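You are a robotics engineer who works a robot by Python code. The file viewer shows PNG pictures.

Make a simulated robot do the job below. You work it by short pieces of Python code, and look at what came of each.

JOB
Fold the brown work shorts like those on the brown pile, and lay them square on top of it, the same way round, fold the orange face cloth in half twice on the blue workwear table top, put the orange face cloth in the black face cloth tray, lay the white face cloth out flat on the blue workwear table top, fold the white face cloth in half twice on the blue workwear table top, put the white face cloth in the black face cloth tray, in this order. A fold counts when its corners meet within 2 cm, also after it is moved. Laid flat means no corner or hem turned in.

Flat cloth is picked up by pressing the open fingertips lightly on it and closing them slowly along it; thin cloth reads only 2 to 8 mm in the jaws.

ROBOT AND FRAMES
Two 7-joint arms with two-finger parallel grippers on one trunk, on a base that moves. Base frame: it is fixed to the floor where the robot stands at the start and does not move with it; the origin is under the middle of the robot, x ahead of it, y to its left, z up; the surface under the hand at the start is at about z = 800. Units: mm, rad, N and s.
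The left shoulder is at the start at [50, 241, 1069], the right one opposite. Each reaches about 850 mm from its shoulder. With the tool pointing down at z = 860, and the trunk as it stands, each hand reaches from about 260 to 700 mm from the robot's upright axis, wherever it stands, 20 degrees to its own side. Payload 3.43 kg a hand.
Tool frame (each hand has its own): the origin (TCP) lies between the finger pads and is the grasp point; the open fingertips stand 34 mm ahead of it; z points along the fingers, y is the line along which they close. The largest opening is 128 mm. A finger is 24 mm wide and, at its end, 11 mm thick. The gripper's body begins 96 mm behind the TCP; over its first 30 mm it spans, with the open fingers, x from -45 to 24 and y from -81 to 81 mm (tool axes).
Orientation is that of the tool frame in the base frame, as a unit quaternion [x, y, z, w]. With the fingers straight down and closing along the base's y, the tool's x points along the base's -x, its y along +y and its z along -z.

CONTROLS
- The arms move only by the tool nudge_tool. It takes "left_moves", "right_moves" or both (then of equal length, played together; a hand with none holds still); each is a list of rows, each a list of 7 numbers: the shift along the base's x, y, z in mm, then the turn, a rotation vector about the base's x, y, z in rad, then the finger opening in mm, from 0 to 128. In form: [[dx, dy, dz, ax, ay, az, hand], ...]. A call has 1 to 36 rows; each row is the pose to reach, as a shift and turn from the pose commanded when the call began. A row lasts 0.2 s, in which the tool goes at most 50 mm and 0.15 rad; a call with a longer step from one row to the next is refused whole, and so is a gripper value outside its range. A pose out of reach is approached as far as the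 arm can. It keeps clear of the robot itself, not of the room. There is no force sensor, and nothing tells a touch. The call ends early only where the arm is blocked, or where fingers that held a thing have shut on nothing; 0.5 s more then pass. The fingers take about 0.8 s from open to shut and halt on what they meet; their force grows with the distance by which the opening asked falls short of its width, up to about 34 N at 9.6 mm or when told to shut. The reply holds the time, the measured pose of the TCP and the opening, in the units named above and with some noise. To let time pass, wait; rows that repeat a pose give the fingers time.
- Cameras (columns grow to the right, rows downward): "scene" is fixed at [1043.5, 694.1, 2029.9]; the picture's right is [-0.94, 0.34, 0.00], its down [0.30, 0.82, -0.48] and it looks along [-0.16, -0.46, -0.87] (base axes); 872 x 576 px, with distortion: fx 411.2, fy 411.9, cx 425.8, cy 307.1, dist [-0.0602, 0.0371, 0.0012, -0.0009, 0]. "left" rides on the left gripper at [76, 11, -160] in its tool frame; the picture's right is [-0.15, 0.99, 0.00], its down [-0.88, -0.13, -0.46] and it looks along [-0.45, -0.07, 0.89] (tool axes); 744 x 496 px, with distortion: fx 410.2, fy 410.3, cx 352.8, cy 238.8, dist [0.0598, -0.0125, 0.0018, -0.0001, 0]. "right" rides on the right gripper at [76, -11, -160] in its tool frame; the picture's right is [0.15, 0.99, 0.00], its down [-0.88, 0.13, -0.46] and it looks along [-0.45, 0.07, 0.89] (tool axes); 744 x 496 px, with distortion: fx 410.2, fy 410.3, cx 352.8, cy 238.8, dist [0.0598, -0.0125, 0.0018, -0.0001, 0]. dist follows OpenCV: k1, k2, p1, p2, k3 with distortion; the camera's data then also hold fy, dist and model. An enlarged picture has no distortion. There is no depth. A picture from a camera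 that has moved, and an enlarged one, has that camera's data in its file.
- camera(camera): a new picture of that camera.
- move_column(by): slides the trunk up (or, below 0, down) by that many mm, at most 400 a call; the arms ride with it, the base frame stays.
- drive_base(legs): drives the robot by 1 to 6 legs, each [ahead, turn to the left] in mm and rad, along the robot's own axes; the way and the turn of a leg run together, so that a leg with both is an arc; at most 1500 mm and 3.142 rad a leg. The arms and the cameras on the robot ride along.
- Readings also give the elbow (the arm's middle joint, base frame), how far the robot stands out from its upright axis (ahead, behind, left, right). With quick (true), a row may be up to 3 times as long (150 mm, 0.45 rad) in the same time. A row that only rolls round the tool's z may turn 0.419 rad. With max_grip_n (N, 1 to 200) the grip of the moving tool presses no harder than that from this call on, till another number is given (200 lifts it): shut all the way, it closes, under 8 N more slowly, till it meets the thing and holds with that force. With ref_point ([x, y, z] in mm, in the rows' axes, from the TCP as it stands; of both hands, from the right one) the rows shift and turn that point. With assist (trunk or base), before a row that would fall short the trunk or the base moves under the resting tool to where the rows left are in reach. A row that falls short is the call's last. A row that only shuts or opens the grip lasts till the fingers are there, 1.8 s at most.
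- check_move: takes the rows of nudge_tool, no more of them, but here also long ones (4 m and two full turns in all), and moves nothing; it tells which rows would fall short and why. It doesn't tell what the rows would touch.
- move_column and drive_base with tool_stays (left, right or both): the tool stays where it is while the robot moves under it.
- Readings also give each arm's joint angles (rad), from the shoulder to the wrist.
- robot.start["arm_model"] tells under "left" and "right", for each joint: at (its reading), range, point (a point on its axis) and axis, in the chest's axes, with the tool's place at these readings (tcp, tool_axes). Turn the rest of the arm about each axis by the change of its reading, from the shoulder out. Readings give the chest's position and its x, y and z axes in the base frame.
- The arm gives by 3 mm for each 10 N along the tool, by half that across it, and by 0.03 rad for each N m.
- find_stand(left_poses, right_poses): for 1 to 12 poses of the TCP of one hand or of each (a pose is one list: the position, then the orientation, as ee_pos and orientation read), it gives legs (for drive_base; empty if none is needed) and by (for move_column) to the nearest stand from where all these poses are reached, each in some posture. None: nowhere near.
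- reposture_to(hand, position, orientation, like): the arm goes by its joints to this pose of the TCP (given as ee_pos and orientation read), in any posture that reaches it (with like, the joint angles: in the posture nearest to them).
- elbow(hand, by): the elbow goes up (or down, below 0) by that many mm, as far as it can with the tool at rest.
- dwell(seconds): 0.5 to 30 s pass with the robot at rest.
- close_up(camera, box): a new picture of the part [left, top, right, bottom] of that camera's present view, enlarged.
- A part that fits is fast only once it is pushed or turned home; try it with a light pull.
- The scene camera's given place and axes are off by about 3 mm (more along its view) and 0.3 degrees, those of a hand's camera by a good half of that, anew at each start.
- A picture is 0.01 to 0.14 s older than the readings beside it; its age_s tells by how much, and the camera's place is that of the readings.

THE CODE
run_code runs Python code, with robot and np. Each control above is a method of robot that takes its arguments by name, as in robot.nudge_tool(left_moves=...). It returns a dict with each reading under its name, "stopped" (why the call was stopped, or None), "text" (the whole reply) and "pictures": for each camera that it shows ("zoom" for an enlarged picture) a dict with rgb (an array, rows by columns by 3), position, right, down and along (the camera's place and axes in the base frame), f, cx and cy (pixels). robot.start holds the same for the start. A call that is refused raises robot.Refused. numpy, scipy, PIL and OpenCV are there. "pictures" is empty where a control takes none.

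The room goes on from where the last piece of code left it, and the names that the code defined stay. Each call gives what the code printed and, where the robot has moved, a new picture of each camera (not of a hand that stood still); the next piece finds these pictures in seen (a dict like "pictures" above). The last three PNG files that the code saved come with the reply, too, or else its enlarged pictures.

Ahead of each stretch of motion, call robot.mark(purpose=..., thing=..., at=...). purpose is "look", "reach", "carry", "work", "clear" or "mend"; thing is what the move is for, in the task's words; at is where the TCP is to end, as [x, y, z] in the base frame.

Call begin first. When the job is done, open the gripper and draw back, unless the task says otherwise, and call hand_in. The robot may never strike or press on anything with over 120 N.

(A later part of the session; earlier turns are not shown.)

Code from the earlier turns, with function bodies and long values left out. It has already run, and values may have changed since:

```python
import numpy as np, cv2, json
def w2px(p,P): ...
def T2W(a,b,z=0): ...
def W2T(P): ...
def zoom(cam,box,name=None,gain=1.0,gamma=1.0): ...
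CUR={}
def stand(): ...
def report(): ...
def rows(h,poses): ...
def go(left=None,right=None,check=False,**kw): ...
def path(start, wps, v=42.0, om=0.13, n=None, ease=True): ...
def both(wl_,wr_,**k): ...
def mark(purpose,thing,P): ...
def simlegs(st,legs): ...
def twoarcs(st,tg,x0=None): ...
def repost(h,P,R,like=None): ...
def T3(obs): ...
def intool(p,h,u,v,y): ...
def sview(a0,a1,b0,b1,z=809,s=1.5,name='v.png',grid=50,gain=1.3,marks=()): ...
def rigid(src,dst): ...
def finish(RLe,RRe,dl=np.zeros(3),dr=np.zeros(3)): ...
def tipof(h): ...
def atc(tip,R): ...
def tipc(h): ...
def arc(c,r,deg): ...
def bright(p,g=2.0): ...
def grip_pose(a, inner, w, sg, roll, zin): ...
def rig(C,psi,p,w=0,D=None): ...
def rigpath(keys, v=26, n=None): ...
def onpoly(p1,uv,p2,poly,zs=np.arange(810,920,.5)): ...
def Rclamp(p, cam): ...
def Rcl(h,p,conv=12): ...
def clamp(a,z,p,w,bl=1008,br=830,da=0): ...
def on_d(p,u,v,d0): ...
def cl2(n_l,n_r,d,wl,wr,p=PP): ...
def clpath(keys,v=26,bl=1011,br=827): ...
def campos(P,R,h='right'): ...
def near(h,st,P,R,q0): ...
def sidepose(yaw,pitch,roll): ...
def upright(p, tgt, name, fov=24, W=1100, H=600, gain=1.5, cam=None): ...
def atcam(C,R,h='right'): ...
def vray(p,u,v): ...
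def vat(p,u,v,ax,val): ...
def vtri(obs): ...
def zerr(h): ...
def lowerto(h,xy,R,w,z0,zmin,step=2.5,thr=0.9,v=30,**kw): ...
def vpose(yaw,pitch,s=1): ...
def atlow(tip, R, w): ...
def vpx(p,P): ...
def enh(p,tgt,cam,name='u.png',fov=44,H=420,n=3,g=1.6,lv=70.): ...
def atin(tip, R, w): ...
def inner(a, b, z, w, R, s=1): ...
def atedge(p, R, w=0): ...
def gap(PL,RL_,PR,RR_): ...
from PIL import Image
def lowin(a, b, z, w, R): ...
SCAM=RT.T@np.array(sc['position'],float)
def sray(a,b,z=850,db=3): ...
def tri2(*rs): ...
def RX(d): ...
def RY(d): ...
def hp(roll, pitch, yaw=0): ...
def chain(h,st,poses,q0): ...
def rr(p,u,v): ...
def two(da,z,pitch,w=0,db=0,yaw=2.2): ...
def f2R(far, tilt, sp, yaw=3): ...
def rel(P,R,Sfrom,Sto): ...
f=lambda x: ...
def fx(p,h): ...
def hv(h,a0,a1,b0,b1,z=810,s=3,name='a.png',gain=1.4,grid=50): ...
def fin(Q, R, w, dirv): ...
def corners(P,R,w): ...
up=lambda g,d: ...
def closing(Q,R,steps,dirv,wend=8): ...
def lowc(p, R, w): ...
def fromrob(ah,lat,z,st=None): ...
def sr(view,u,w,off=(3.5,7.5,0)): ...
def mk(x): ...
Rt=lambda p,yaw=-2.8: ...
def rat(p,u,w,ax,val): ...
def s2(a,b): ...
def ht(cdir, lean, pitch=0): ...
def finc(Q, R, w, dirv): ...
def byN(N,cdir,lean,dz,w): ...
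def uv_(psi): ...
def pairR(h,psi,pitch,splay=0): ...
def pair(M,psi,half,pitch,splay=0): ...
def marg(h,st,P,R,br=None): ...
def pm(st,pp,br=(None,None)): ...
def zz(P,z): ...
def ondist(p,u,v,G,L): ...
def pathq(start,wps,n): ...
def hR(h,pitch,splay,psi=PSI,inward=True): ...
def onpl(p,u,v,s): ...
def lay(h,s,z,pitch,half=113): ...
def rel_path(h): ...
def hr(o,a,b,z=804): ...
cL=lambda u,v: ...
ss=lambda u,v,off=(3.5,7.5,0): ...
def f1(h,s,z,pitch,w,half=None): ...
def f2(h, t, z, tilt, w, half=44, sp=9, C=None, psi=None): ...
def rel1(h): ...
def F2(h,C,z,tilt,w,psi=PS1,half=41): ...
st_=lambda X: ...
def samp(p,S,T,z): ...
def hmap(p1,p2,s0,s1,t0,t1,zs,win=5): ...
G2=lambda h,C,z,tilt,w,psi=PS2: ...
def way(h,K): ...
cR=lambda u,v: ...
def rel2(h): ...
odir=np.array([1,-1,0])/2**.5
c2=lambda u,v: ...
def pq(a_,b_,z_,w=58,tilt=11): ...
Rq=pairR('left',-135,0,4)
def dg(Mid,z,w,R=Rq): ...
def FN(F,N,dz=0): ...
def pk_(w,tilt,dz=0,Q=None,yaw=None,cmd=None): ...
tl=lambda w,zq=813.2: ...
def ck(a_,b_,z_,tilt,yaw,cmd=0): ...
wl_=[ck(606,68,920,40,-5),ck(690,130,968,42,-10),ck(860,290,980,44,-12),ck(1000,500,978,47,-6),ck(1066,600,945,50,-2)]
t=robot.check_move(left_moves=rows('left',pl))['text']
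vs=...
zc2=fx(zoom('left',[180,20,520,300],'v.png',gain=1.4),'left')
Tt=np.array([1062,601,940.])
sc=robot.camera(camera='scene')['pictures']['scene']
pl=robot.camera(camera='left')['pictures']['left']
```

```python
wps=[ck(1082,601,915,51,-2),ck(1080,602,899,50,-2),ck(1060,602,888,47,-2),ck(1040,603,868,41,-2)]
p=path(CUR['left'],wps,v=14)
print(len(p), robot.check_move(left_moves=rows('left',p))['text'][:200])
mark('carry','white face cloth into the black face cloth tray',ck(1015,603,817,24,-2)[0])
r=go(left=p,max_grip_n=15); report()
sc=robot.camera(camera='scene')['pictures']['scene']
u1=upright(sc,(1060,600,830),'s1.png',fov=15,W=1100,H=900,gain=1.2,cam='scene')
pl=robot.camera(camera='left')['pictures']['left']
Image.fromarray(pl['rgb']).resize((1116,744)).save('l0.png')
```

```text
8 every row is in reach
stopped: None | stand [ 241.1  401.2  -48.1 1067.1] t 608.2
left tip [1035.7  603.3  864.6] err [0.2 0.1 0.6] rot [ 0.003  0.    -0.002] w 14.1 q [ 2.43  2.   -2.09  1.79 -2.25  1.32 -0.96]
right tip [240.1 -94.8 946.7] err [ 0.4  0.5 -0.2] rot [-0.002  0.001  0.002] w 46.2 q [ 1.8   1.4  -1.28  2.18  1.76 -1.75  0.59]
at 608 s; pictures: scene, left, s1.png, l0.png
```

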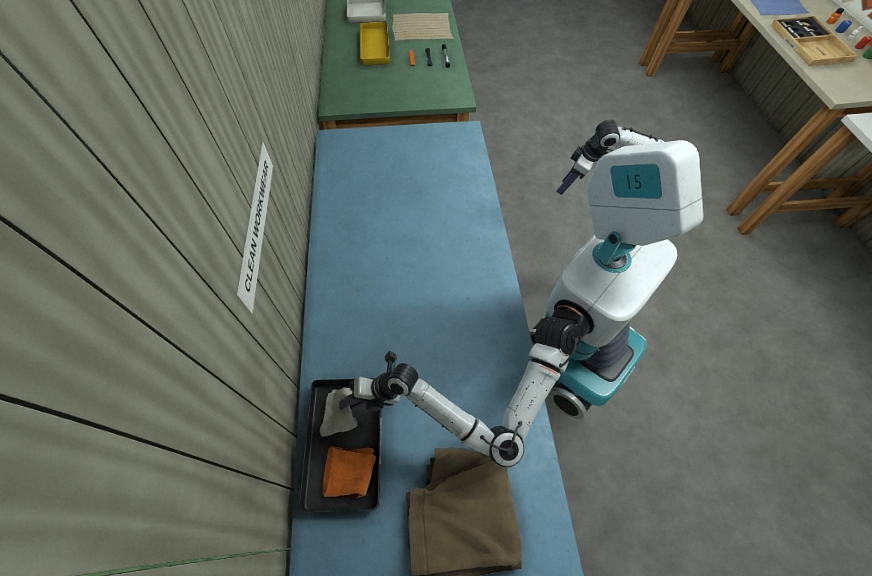

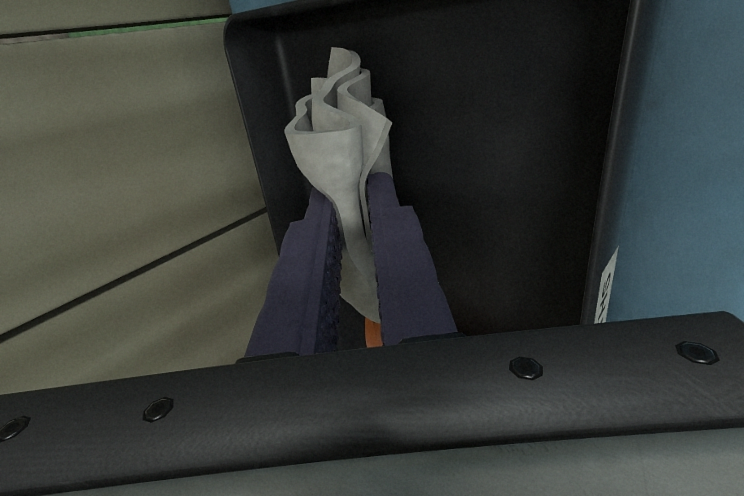

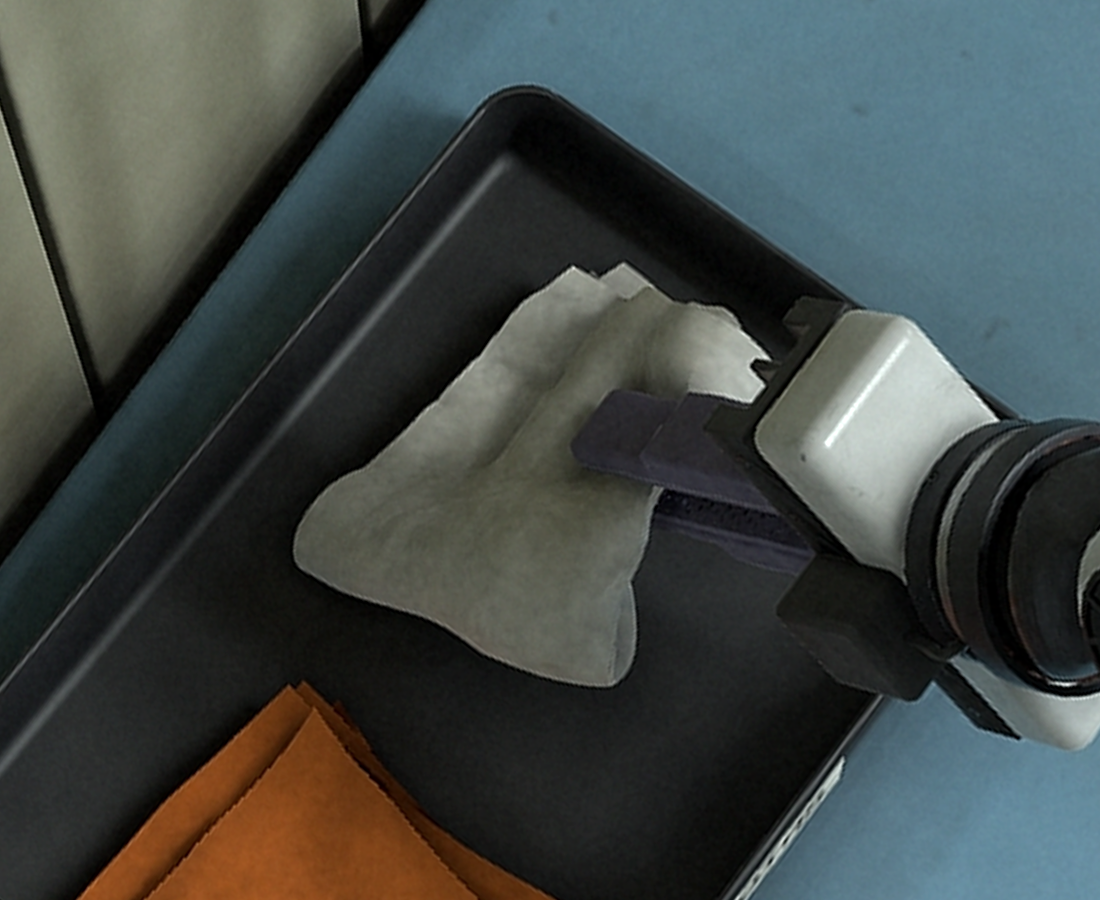

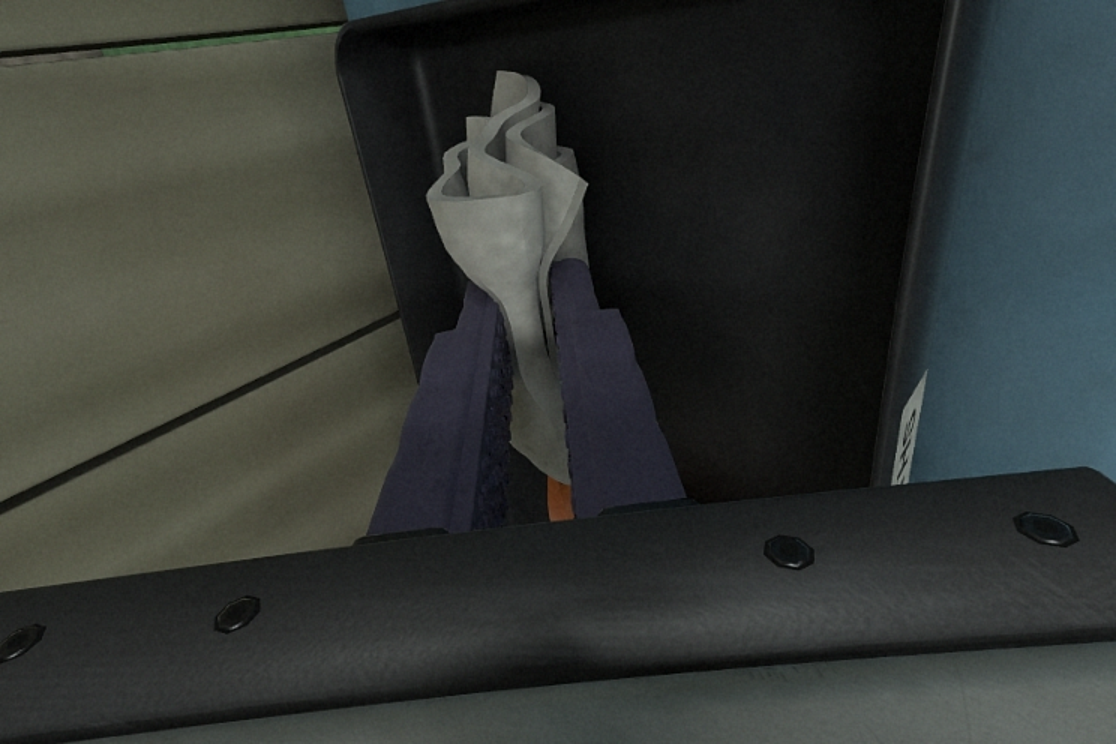

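```python
z1=zoom('left',[270,30,420,200],'z1.png',gain=1.6)
print(z1['rgb'].shape)
sview(980,1150,510,720,z=806,s=5,name='v.png',grid=20,gain=1.3)
print(W2T(pl['position']))
for u,v in [(498,70),(468,118),(553,105),(573,150)]:
    print(rat(pl,u/1.5,v/1.5,2,805))
```

```text
(500, 744, 3)
[ 897.14410043  532.12986484 1003.3       ]
[1088.5  534.8  805. ]
[1111.7  551.   805. ]
[1062.8  550.1  805. ]
[1056.   567.1  805. ]
at 608 s; pictures: z1.png, v.png
```

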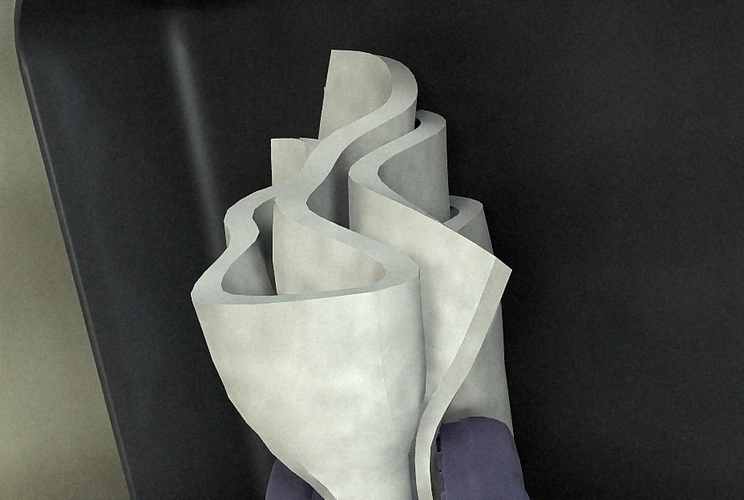

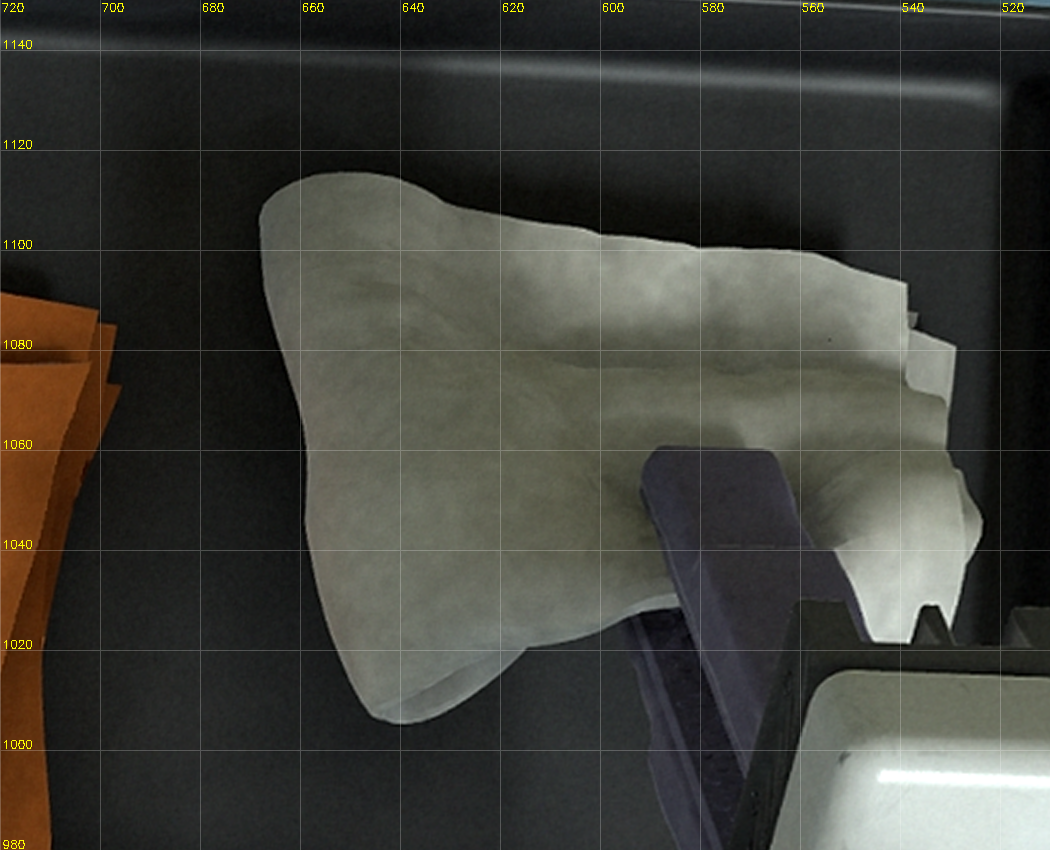

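```python
wps=[ck(1022,604,847,34,-2),ck(1012,605,828,27,-2),ck(1008,605,819,22,-2)]
p=path(CUR['left'],wps,v=12)
print(len(p), robot.check_move(left_moves=rows('left',p))['text'][:200])
print(corners(*wps[-1][:2],14).round(1))
mark('carry','white face cloth into the black face cloth tray',wps[-1][0])
r=go(left=p,max_grip_n=15); report()
sc=robot.camera(camera='scene')['pictures']['scene']
sview(940,1150,510,720,z=808,s=4.5,name='v.png',grid=20,gain=1.3)
pl=robot.camera(camera='left')['pictures']['left']
z1=zoom('left',[200,20,480,260],'z1.png',gain=1.6)
```

```text
5 every row is in reach
[[1009.3  617.   819.4]
 [1008.5  593.   819.4]
 [1019.5  616.6  823.5]
 [1018.7  592.6  823.5]
 [ 996.4  617.4  814.1]
 [ 995.5  593.4  814.1]
 [ 986.2  617.8  810. ]
 [ 985.3  593.8  810. ]]
stopped: None | stand [ 241.1  401.2  -48.1 1066.3] t 609.7
left tip [1003.   605.8  817.6] err [0.5 0.6 0.8] rot [ 0.002 -0.003 -0.002] w 14.3 q [ 2.42  1.87 -2.16  1.59 -2.    1.48 -1.02]
right tip [240.2 -95.  946.8] err [ 0.4  0.3 -0.1] rot [-0.002  0.001  0.002] w 46.2 q [ 1.8   1.39 -1.28  2.18  1.77 -1.75  0.59]
at 610 s; pictures: scene, left, v.png, z1.png
```

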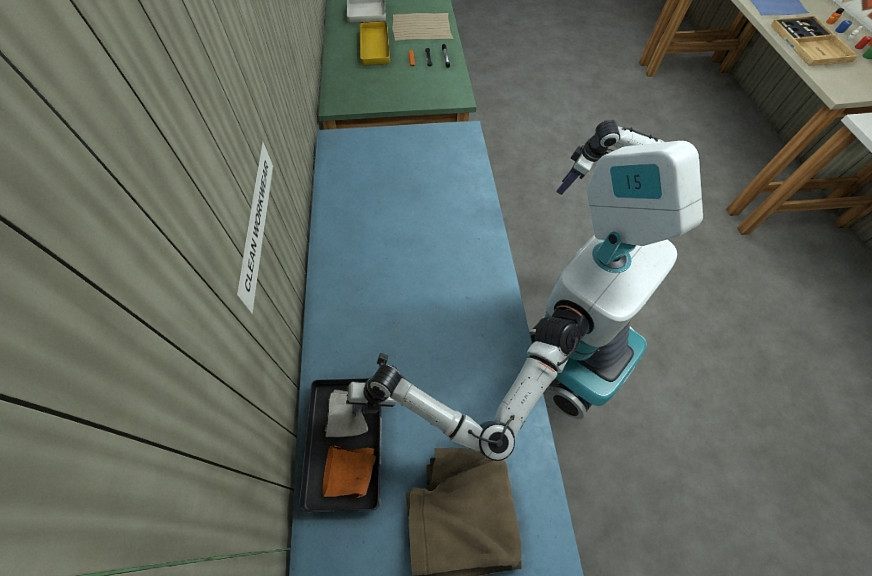

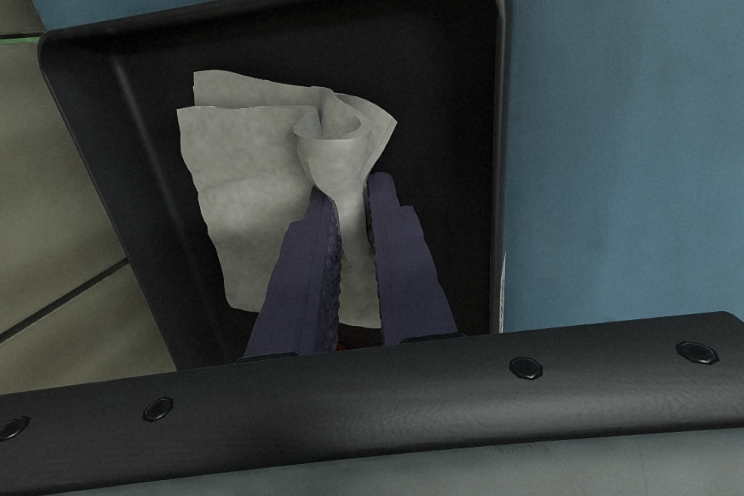

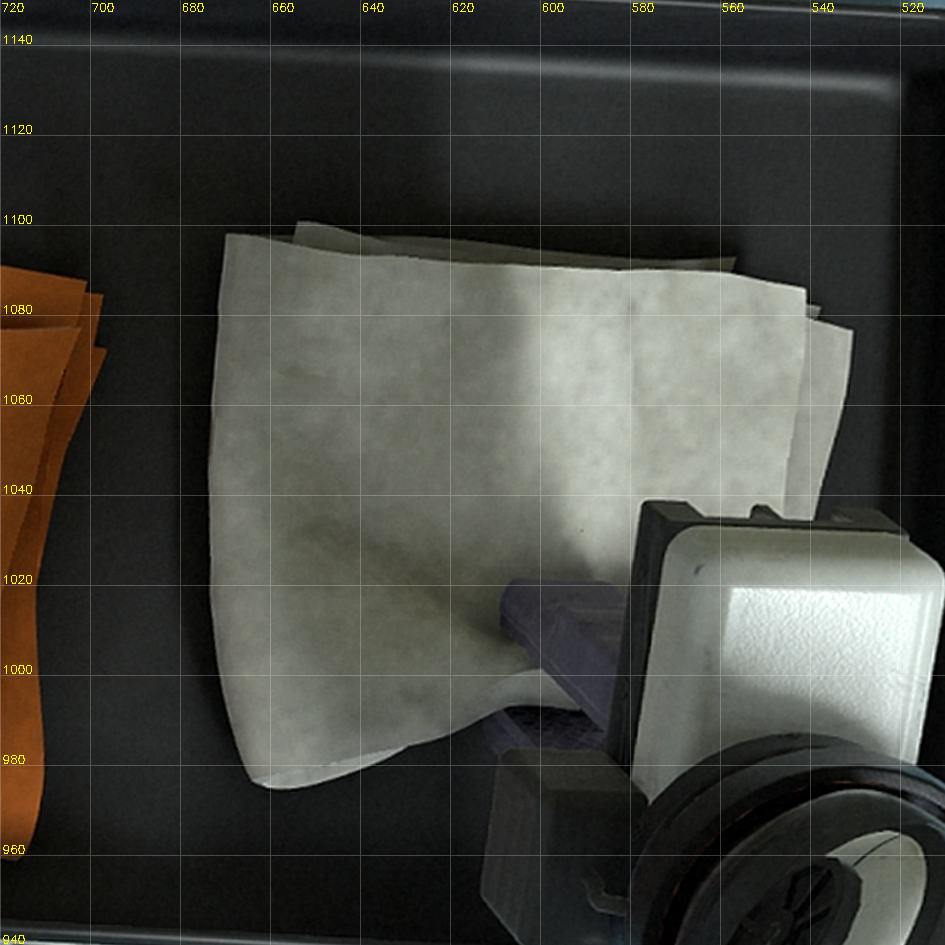

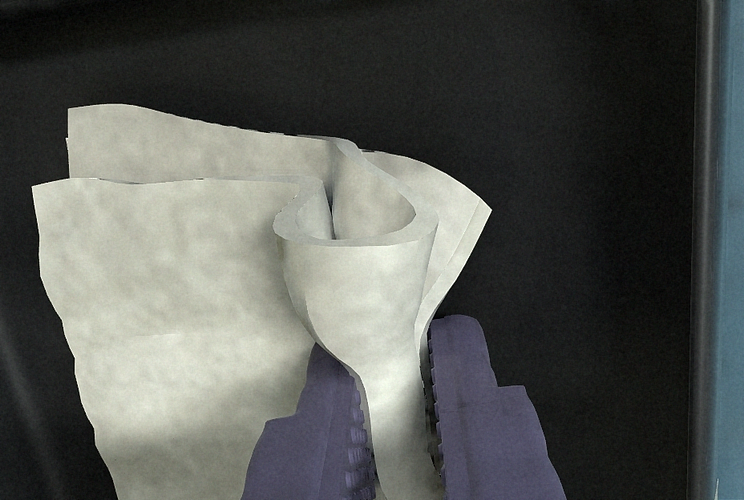

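```python
Qr=np.array([1008,605,819.])
p=[pk_(w,t,dz,Qr,-2,cmd=c) for w,t,dz,c in [(13,21,0,16),(17,19,0,21),(22,17,.5,26),(27,15,1,31),(32,13,1.5,36),(38,11,3,40),(40,10,9,40),(40,10,19,40),(41,10,32,43),(46,11,46,49),(52,12,58,55),(56,13,64,58)]]
for g in p:
    c=corners(g[0],g[1],g[2]); print(c[:,0].min().round(1),c[:,2].min().round(1),end=' | ')
print(robot.check_move(left_moves=rows('left',p))['text'][:200])
mark('clear','white face cloth',p[-1][0])
r=go(left=p,max_grip_n=200); report()
sc=robot.camera(camera='scene')['pictures']['scene']
sview(940,1150,510,720,z=808,s=4.5,name='v.png',grid=20,gain=1.3)
pl=hv('left',940,1130,515,700,z=808,s=5,name='a.png',grid=20,gain=1.5)
print(W2T(pl['position']))
```

```text
983.8 809.9 | 979.2 809.2 | 974.1 809.3 | 969.0 809.6 | 963.8 810.4 | 958.5 812.5 | 957.4 819.1 | 957.4 829.1 | 955.4 841.8 | 950.2 853.8 | 944.5 863.6 | 941.4 867.7 | every row is in reach
stopped: None | stand [ 241.1  401.2  -48.1 1066.3] t 612.5
left tip [980.9 606.6 876.8] err [0.2 0.7 0.1] rot [-0.004 -0.002 -0.002] w 57.8 q [ 2.44  1.74 -2.04  1.47 -1.86  1.74 -1.07]
right tip [240.2 -94.8 946.8] err [ 0.5  0.6 -0.1] rot [-0.002  0.001  0.002] w 46.2 q [ 1.8   1.39 -1.28  2.18  1.77 -1.75  0.59]
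[ 924.46959554  535.74319462 1058.70575   ]
at 612 s; pictures: scene, left, v.png, a.png
```

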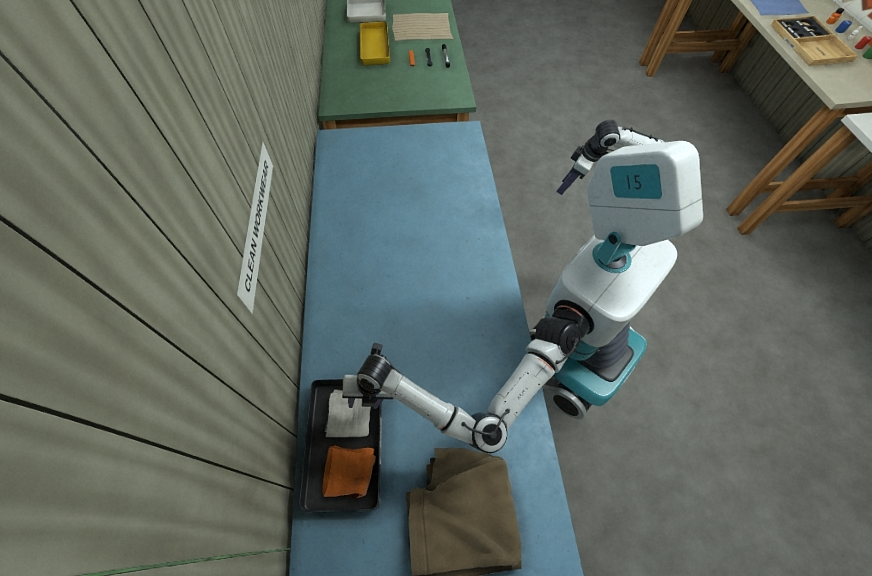

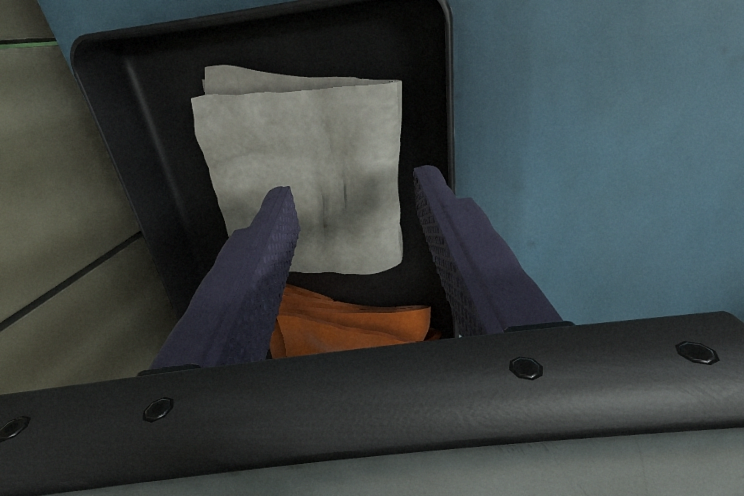

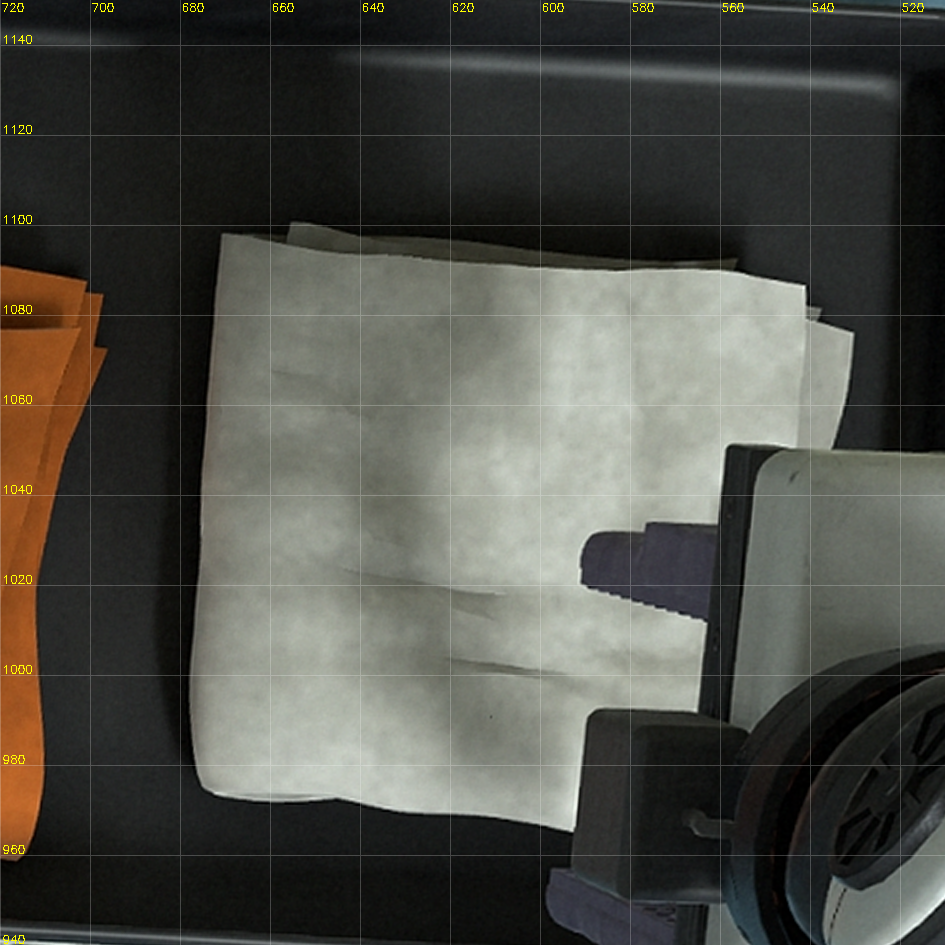

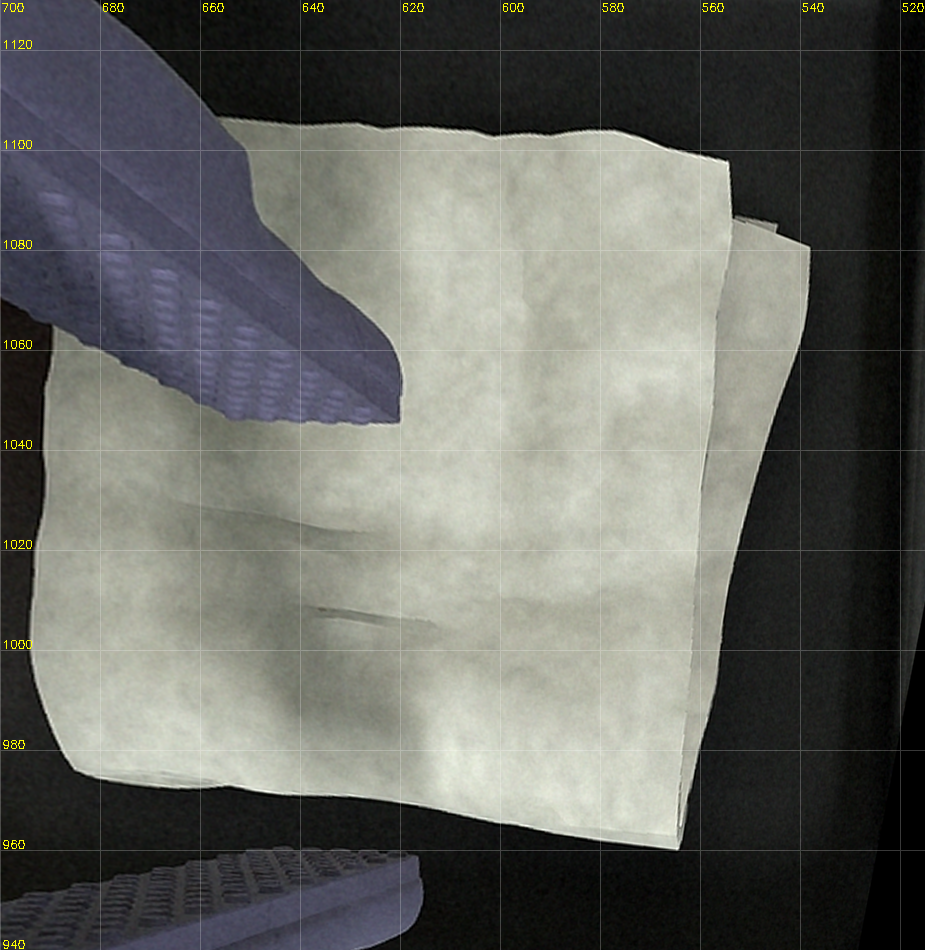

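```python
zs=sview(1040,1115,515,600,z=808,s=11,name='v.png',grid=10,gain=1.3)
zh=hv('left',1040,1115,515,600,z=808,s=11,name='a.png',grid=10,gain=1.5)
oh=W2T(zh['position']); print(oh)
z1=zoom('left',[170,40,420,130],'z1.png',gain=1.6)
```

```text
[ 924.46959554  535.74319462 1058.70575   ]
at 612 s; pictures: v.png, a.png, z1.png
```

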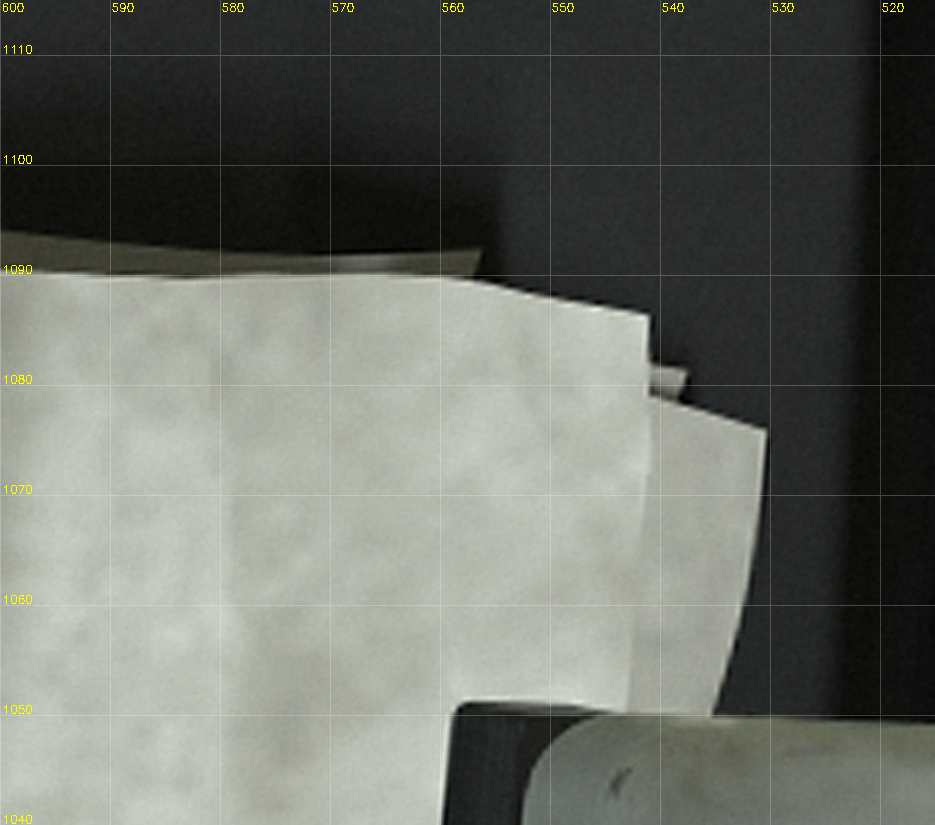

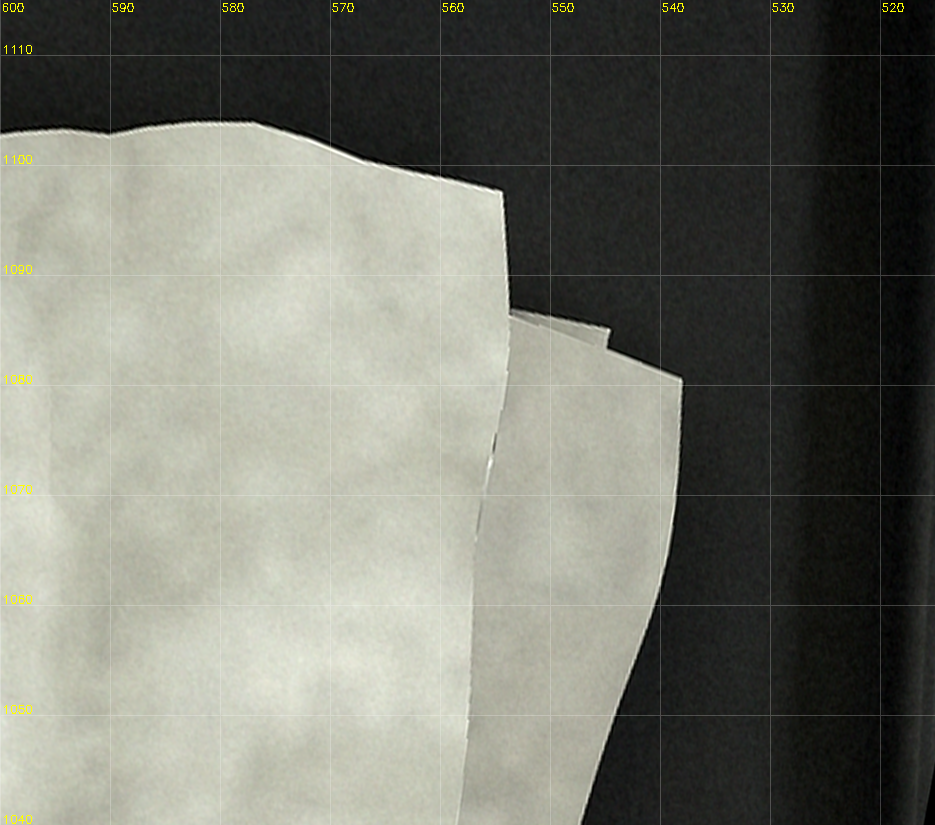

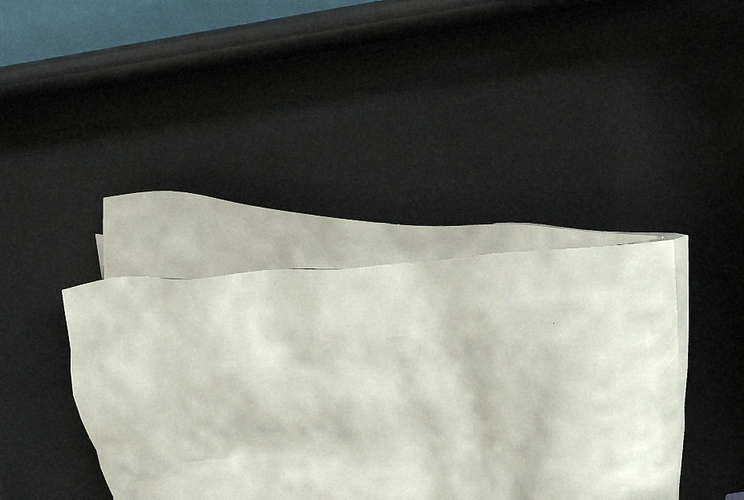

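```python
L1,e1=tri2(sray(1086.4,541,808,3),hr(oh,1097.6,554.3,808))
L2,e2=tri2(sray(1075.9,530.3,808,3),hr(oh,1080.5,538,808))
L3,e3=tri2(sray(1081.3,537.6,808,3),hr(oh,1085.2,544.5,808))
o,d=sray(1092.4,556.2,808,3); L4=(o+d*(805.5-o[2])/d[2]).round(1)
print(L1,e1,L2,e2,L3,e3,L4)
import itertools
Ls=dict(L1=L1,L2=L2,L3=L3,L4=L4)
for a_,b_ in itertools.combinations(Ls,2): print(a_,b_,np.linalg.norm((Ls[a_]-Ls[b_])[:2]).round(1),np.linalg.norm(Ls[a_]-Ls[b_]).round(1))
print(Rq.round(3), odir)
```

```text
[1081.   552.2  832.5] [0.4, 0.4] [1073.2  537.6  820.2] [0.3, 0.3] [1079.1  544.   817.8] [0.2, 0.2] [1092.9  558.4  805.5]
L1 L2 16.6 20.6
L1 L3 8.4 16.9
L1 L4 13.4 30.2
L2 L3 8.7 9.0
L2 L4 28.6 32.2
L3 L4 19.9 23.4
[[ 0.705 -0.707 -0.049]
 [-0.705 -0.707  0.049]
 [-0.07   0.    -0.998]] [ 0.70710678 -0.70710678  0.        ]
at 612 s; pictures: none, as the robot has not moved
```

```python
Rt=pairR('left',-135,0,-13); print(Rt.round(3))
Mid=np.array([1074.5,567.5])
g0=dg(Mid,806,36,Rt); hov=(g0[0]-55*Rt[:,2],Rt,38)
print(corners(*hov).round(1))
p=path(CUR['left'],[hov],v=25)
gend=dg(Mid+10*odir[:2],806,16,Rt)
print(len(p),robot.check_move(left_moves=rows('left',p+[g0,gend]))['text'][:400])
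# wall position
for u,v in [(305,300),(300,380),(296,450)]: print(rat(sc,u,v,2,800))
cam=hov[0]+Rt@np.array([76,11,-160]); print(cam, gend[0]+Rt@np.array([76,11,-160]))
```

```text
[[ 0.689 -0.707  0.159]
 [-0.689 -0.707 -0.159]
 [ 0.225 -0.    -0.974]]
[[1079.2  589.7  859.6]
 [1095.7  573.1  865. ]
 [1087.   597.5  859.6]
 [1103.5  580.9  865. ]
 [1052.3  562.8  859.6]
 [1068.9  546.3  865. ]
 [1044.5  555.   859.6]
 [1061.1  538.5  865. ]]
8 every row is in reach
[1185.7  197.6  800. ]
[1185.1  487.4  800. ]
[1184.5  699.4  800. ]
[1087.74534969  538.69830112 1068.41383891] [1103.56496038  522.87869043 1014.82348535]
at 612 s; pictures: scene
```

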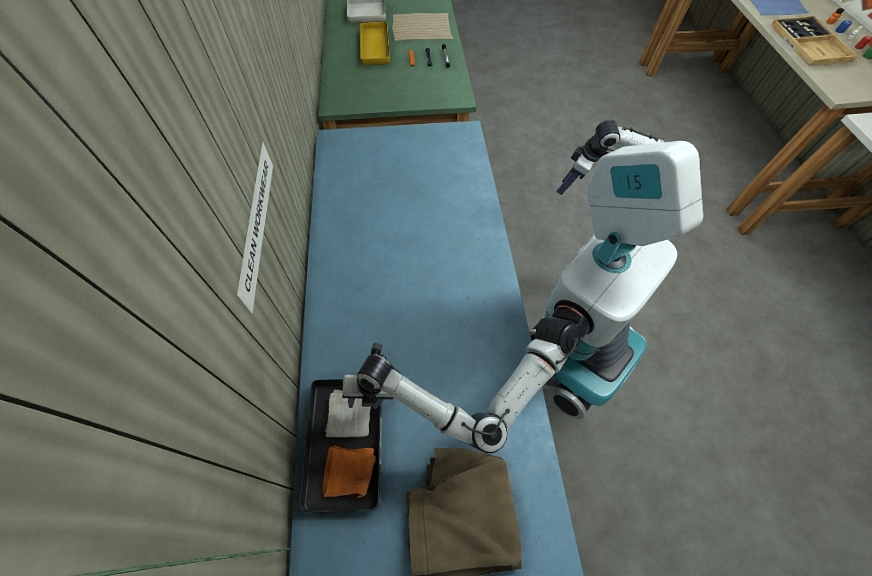

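```python
zh0=zh; oh0=oh; pl0=pl
mark('reach','loose corners of the white face cloth',g0[0])
r=go(left=p); report()
zh=hv('left',1030,1115,515,610,z=808,s=10,name='a.png',grid=10,gain=1.5)
oh=W2T(zh['position']); print(oh)
```

```text
stopped: None | stand [ 241.1  401.2  -48.1 1066.3] t 614.5
left tip [1065.4  576.3  859.6] err [-0.3  0.  -0. ] rot [0.002 0.004 0.002] w 38.4 q [ 2.08  1.29 -2.15  0.69 -1.29  1.44 -0.58]
right tip [240.2 -94.9 946.8] err [ 0.4  0.4 -0.1] rot [-0.002  0.001  0.002] w 46.2 q [ 1.8   1.4  -1.28  2.18  1.77 -1.75  0.59]
[1086.9876931   539.34174094 1062.87545   ]
at 615 s; pictures: scene, left, a.png
```

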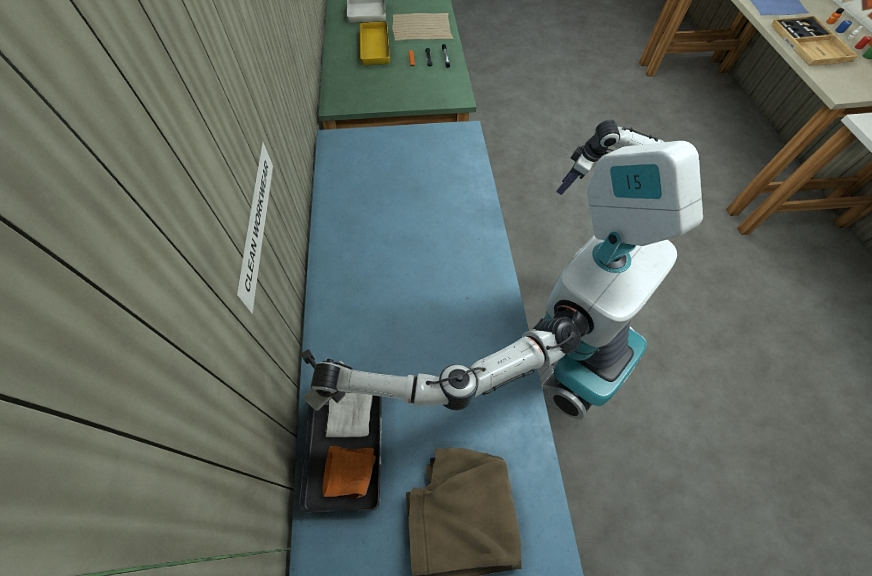

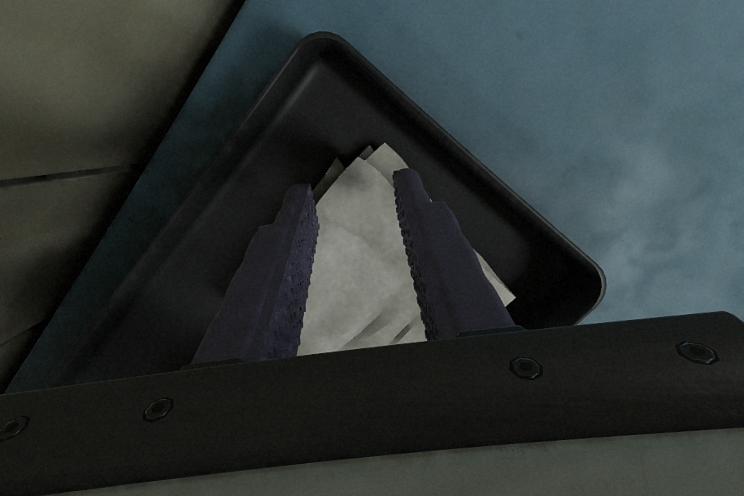

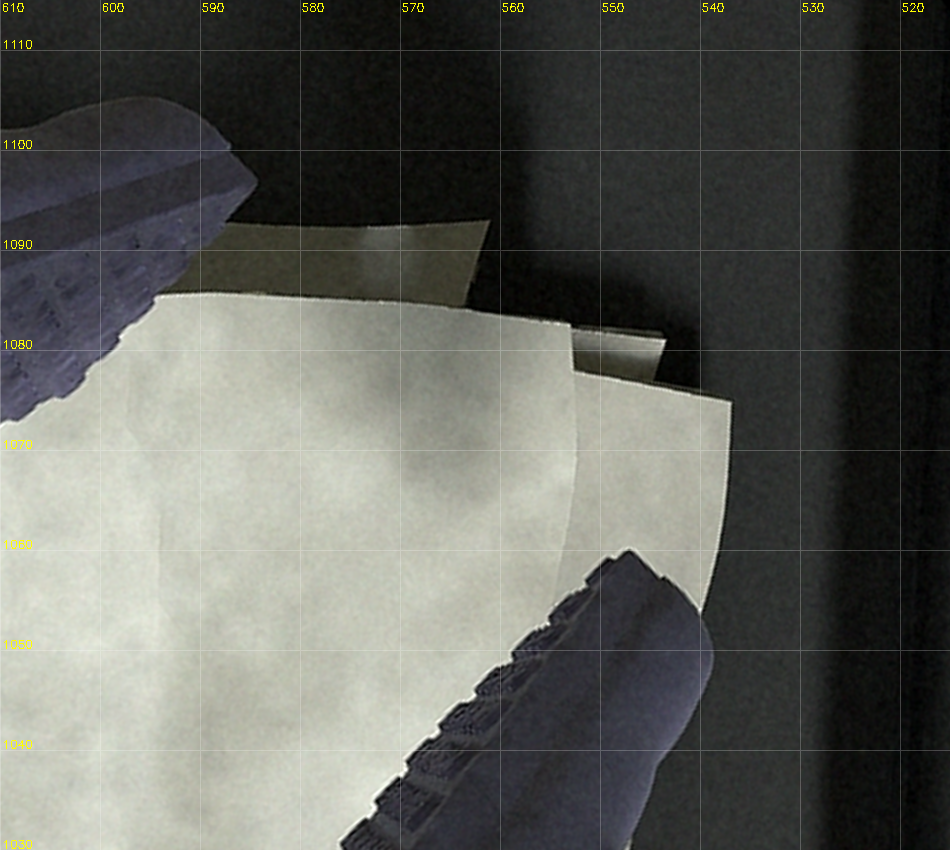

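```python
L1,e1=tri2(hr(oh,1082.7,553,808),hr(oh0,1097.6,554.3,808))
L2,e2=tri2(hr(oh,1074.9,536.9,808),hr(oh0,1080.5,538,808))
L3,e3=tri2(hr(oh,1081,543.5,808),hr(oh0,1085.2,544.5,808))
L4,e4=tri2(hr(oh,1093,561.1,808),sray(1092.4,556.2,808,4))
H1,e5=tri2(hr(oh,1085.2,575,808),hr(oh0,1103.8,576,808))
print(L1,e1,L2,e2,L3,e3,L4,e4,H1,e5)
Ls=dict(L1=L1,L2=L2,L3=L3,L4=L4)
for a_,b_ in itertools.combinations(Ls,2): print(a_,b_,np.linalg.norm((Ls[a_]-Ls[b_])[:2]).round(1),np.linalg.norm(Ls[a_]-Ls[b_]).round(1))
z1=zoom('left',[280,120,440,227],'z1.png',gain=2.0)
```

```text
[1083.   552.3  829.1] [0.4, 0.4] [1075.3  537.5  816.4] [0.5, 0.5] [1081.1  543.8  814.3] [0.4, 0.4] [1092.6  560.8  809.3] [0.5, 0.5] [1085.4  571.6  833.7] [0.2, 0.2]
L1 L2 16.7 21.0
L1 L3 8.7 17.2
L1 L4 12.8 23.6
L2 L3 8.6 8.8
L2 L4 29.0 29.9
L3 L4 20.5 21.1
at 615 s; pictures: z1.png
```

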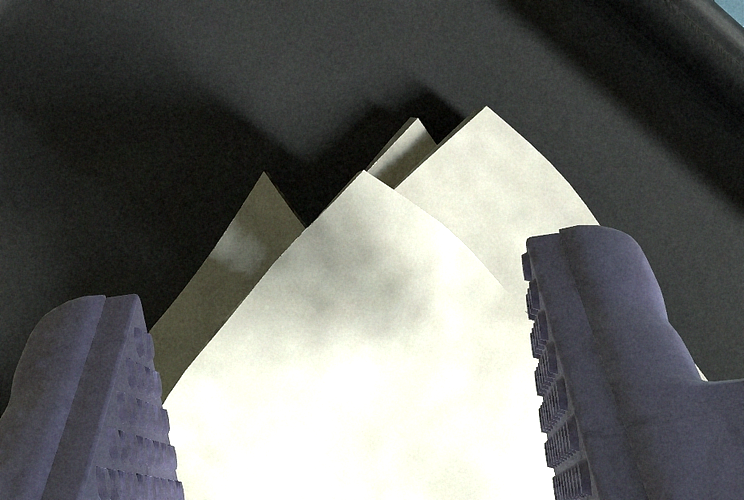

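```python
from scipy.ndimage import gaussian_filter, uniform_filter
zc=fx(zoom('left',[280,130,460,350]),'left')
def samp(p,A,B,Zz):
    pts=np.stack([A.ravel(),B.ravel(),np.full(A.size,Zz)],1)
    W=np.array([T2W(0,0,0)])+pts@np.array([T2W(1,0,0)-T2W(0,0,0),T2W(0,1,0)-T2W(0,0,0),T2W(0,0,1)-T2W(0,0,0)])
    uv=w2px(p,W).reshape(A.shape+(2,)).astype(np.float32)
    g=p['rgb'].astype(np.float32).mean(2)
    return cv2.remap(g,uv[...,0],uv[...,1],cv2.INTER_LINEAR,borderValue=0)
def sweep(p1,p2,a0,a1,b0,b1,zs,win=14,s=2):
    A,B=np.meshgrid(np.arange(a1,a0,-1/s),np.arange(b1,b0,-1/s),indexing='ij'); sc_=[]
    for Zz in zs:
        I=[samp(p,A,B,Zz) for p in (p1,p2)]
        I=[np.log(gaussian_filter(i,1.2)+5) for i in I]; I=[i-gaussian_filter(i,7) for i in I]
        I=[np.clip(i,-.03,.03) for i in I]
        n=gaussian_filter(I[0]*I[1],win*s/3)/np.sqrt(gaussian_filter(I[0]**2,win*s/3)*gaussian_filter(I[1]**2,win*s/3)+1e-12)
        sc_.append(n)
    sc_=np.array(sc_); return A,B,np.array(zs)[sc_.argmax(0)],sc_.max(0)
for nm,(p1,p2) in {'hand0-now':(pl0,zc)}.items():
    A,B,Hh,Q=sweep(p1,p2,990,1095,535,670,np.arange(802,845,1.))
    print(nm); print('      ',' '.join('%7d'%b for b in B[0,::20]))
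    for i in range(0,A.shape[0],16): print('%6d'%A[i,0],' '.join(('%4d/%2d'%(Hh[i,j],Q[i,j]*100) if Q[i,j]>.45 else '      -') for j in range(0,A.shape[1],20)))
```

```text
hand0-now
           670     660     650     640     630     620     610     600     590     580     570     560     550     540
  1095       -       -       -       -       -       -       -       -       -       -  823/49       -       -       -
  1087       -       -       -       -       -       -       -       -       -  834/57       -       -       -       -
  1079       -       -       -       -       -       -       -       -       -  834/83  833/49  830/54  814/46       -
  1071       -       -       -       -       -       -       -       -       -  833/56       -  829/47  821/57  817/81
  1063       -       -       -       -       -       -  832/52  832/67  831/50  833/58  834/53  833/52       -  821/76
  1055       -       -       -       -       -       -  813/52  831/64  831/67  832/74       -  816/47       -       -
  1047       -       -       -       -       -       -       -  830/57  832/72  833/84  831/45       -       -  829/74
  1039  818/47  834/45  836/49  832/48       -       -       -  830/56  831/75  833/66  831/53       -  824/56  824/78
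  1031  818/65  824/54  833/58       -       -       -       -  830/63  830/59  817/55  834/45       -       -  821/49
  1023       -       -       -       -  831/64  830/76  830/79  830/79  802/51  819/49       -       -  805/46  844/59
  1015       -       -       -  807/47  831/58  830/83  831/83  830/52       -       -       -       -       -  843/66
  1007       -       -       -       -       -  833/82  833/84       -       -       -       -       -  838/57  842/49
   999       -       -       -       -       -  834/59  833/49       -       -       -       -       -  835/73       -
   991       -       -       -       -  844/61  819/47  802/48       -       -       -       -       -  835/84  827/45
at 615 s; pictures: 1131_zoom.png
```

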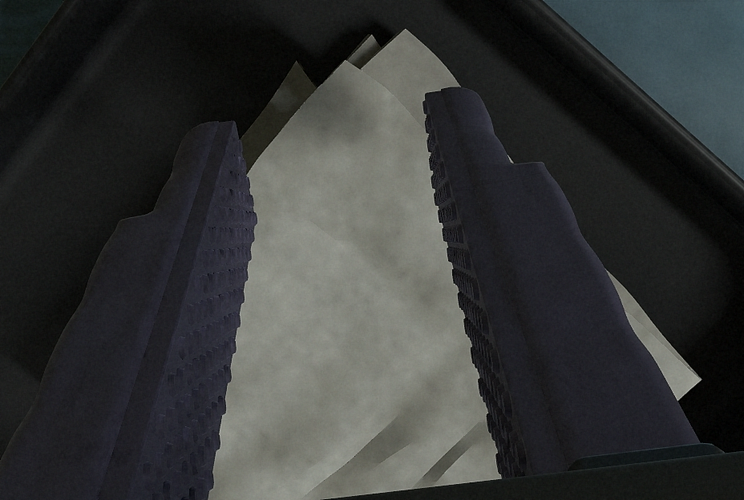

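```python
def AB(A,B,lean=14):
    A=np.array(A,float);B=np.array(B,float); y=A-B; w=np.linalg.norm(y); y/=w
    x0=np.cross(y,[0,0,-1.]); x0/=np.linalg.norm(x0); z0=np.cross(x0,y); l=np.radians(lean)
    x=x0*np.cos(l)-z0*np.sin(l); z=np.cross(x,y); R=np.stack([x,y,z],1)
    return ((A+B)/2+12*x-34*z,R,w)
gp1=AB((1065,548,838),(1091,584,835)); gp2=AB((1065,548.5,817),(1090.5,584,814)); gc=AB((1066,552,808.7),(1087,584,805.5))
ge=AB((1075,554.5,808.3),(1087,569,806))
print(gc[1].round(3),gc[2],ge[2]); print(corners(*gc).round(1)); print(corners(*ge).round(1))
p=path(CUR['left'],[gp1,gp2,gc],v=9)
print(len(p),robot.check_move(left_moves=rows('left',p+path(gc,[ge],n=5)))['text'][:400])
```

```text
[[ 0.822 -0.547  0.158]
 [-0.516 -0.833 -0.2  ]
 [ 0.241  0.083 -0.967]] 38.40885314611724 18.96154002184421
[[1087.   584.   805.5]
 [1106.7  571.6  811.3]
 [1093.   593.2  804.6]
 [1112.7  580.8  810.4]
 [1066.   552.   808.7]
 [1085.7  539.6  814.5]
 [1060.   542.8  809.6]
 [1079.7  530.5  815.4]]
[[1087.   569.   806. ]
 [1105.4  554.7  811.8]
 [1094.   577.4  804.7]
 [1112.4  563.1  810.4]
 [1075.   554.5  808.3]
 [1093.4  540.2  814.1]
 [1068.   546.1  809.6]
 [1086.4  531.8  815.4]]
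8 every row is in reach
at 615 s; pictures: scene
```

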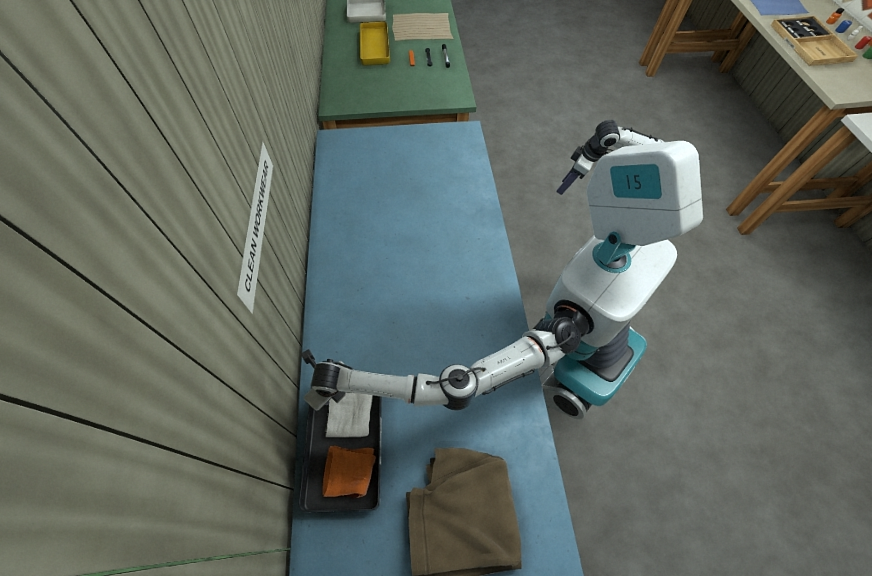

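```python
gp1=up(gc,(4,-2.5,30)); gp2=up(gc,(4,-2.5,9))
p=path(CUR['left'],[gp1,gp2,gc],v=9)
mark('reach','loose corners of the white face cloth',gc[0])
r=go(left=p); report()
zh=hv('left',1035,1120,515,610,z=810,s=10,name='a.png',grid=10,gain=1.8)
oh=W2T(zh['position']); print(oh)
```

```text
stopped: None | stand [ 241.1  401.2  -48.1 1066.3] t 616.8
left tip [1076.5  567.3  808.8] err [ 0.  -0.7  1.7] rot [-0.002 -0.003  0.004] w 38.2 q [ 1.84  1.24 -2.1   0.57 -1.11  1.32 -0.47]
right tip [239.5 -95.  946.7] err [-0.3  0.4 -0.2] rot [-0.002  0.001  0.002] w 46.2 q [ 1.8   1.4  -1.28  2.18  1.77 -1.75  0.59]
[1110.12699374  552.28206343 1013.2331    ]
at 617 s; pictures: scene, left, a.png
```

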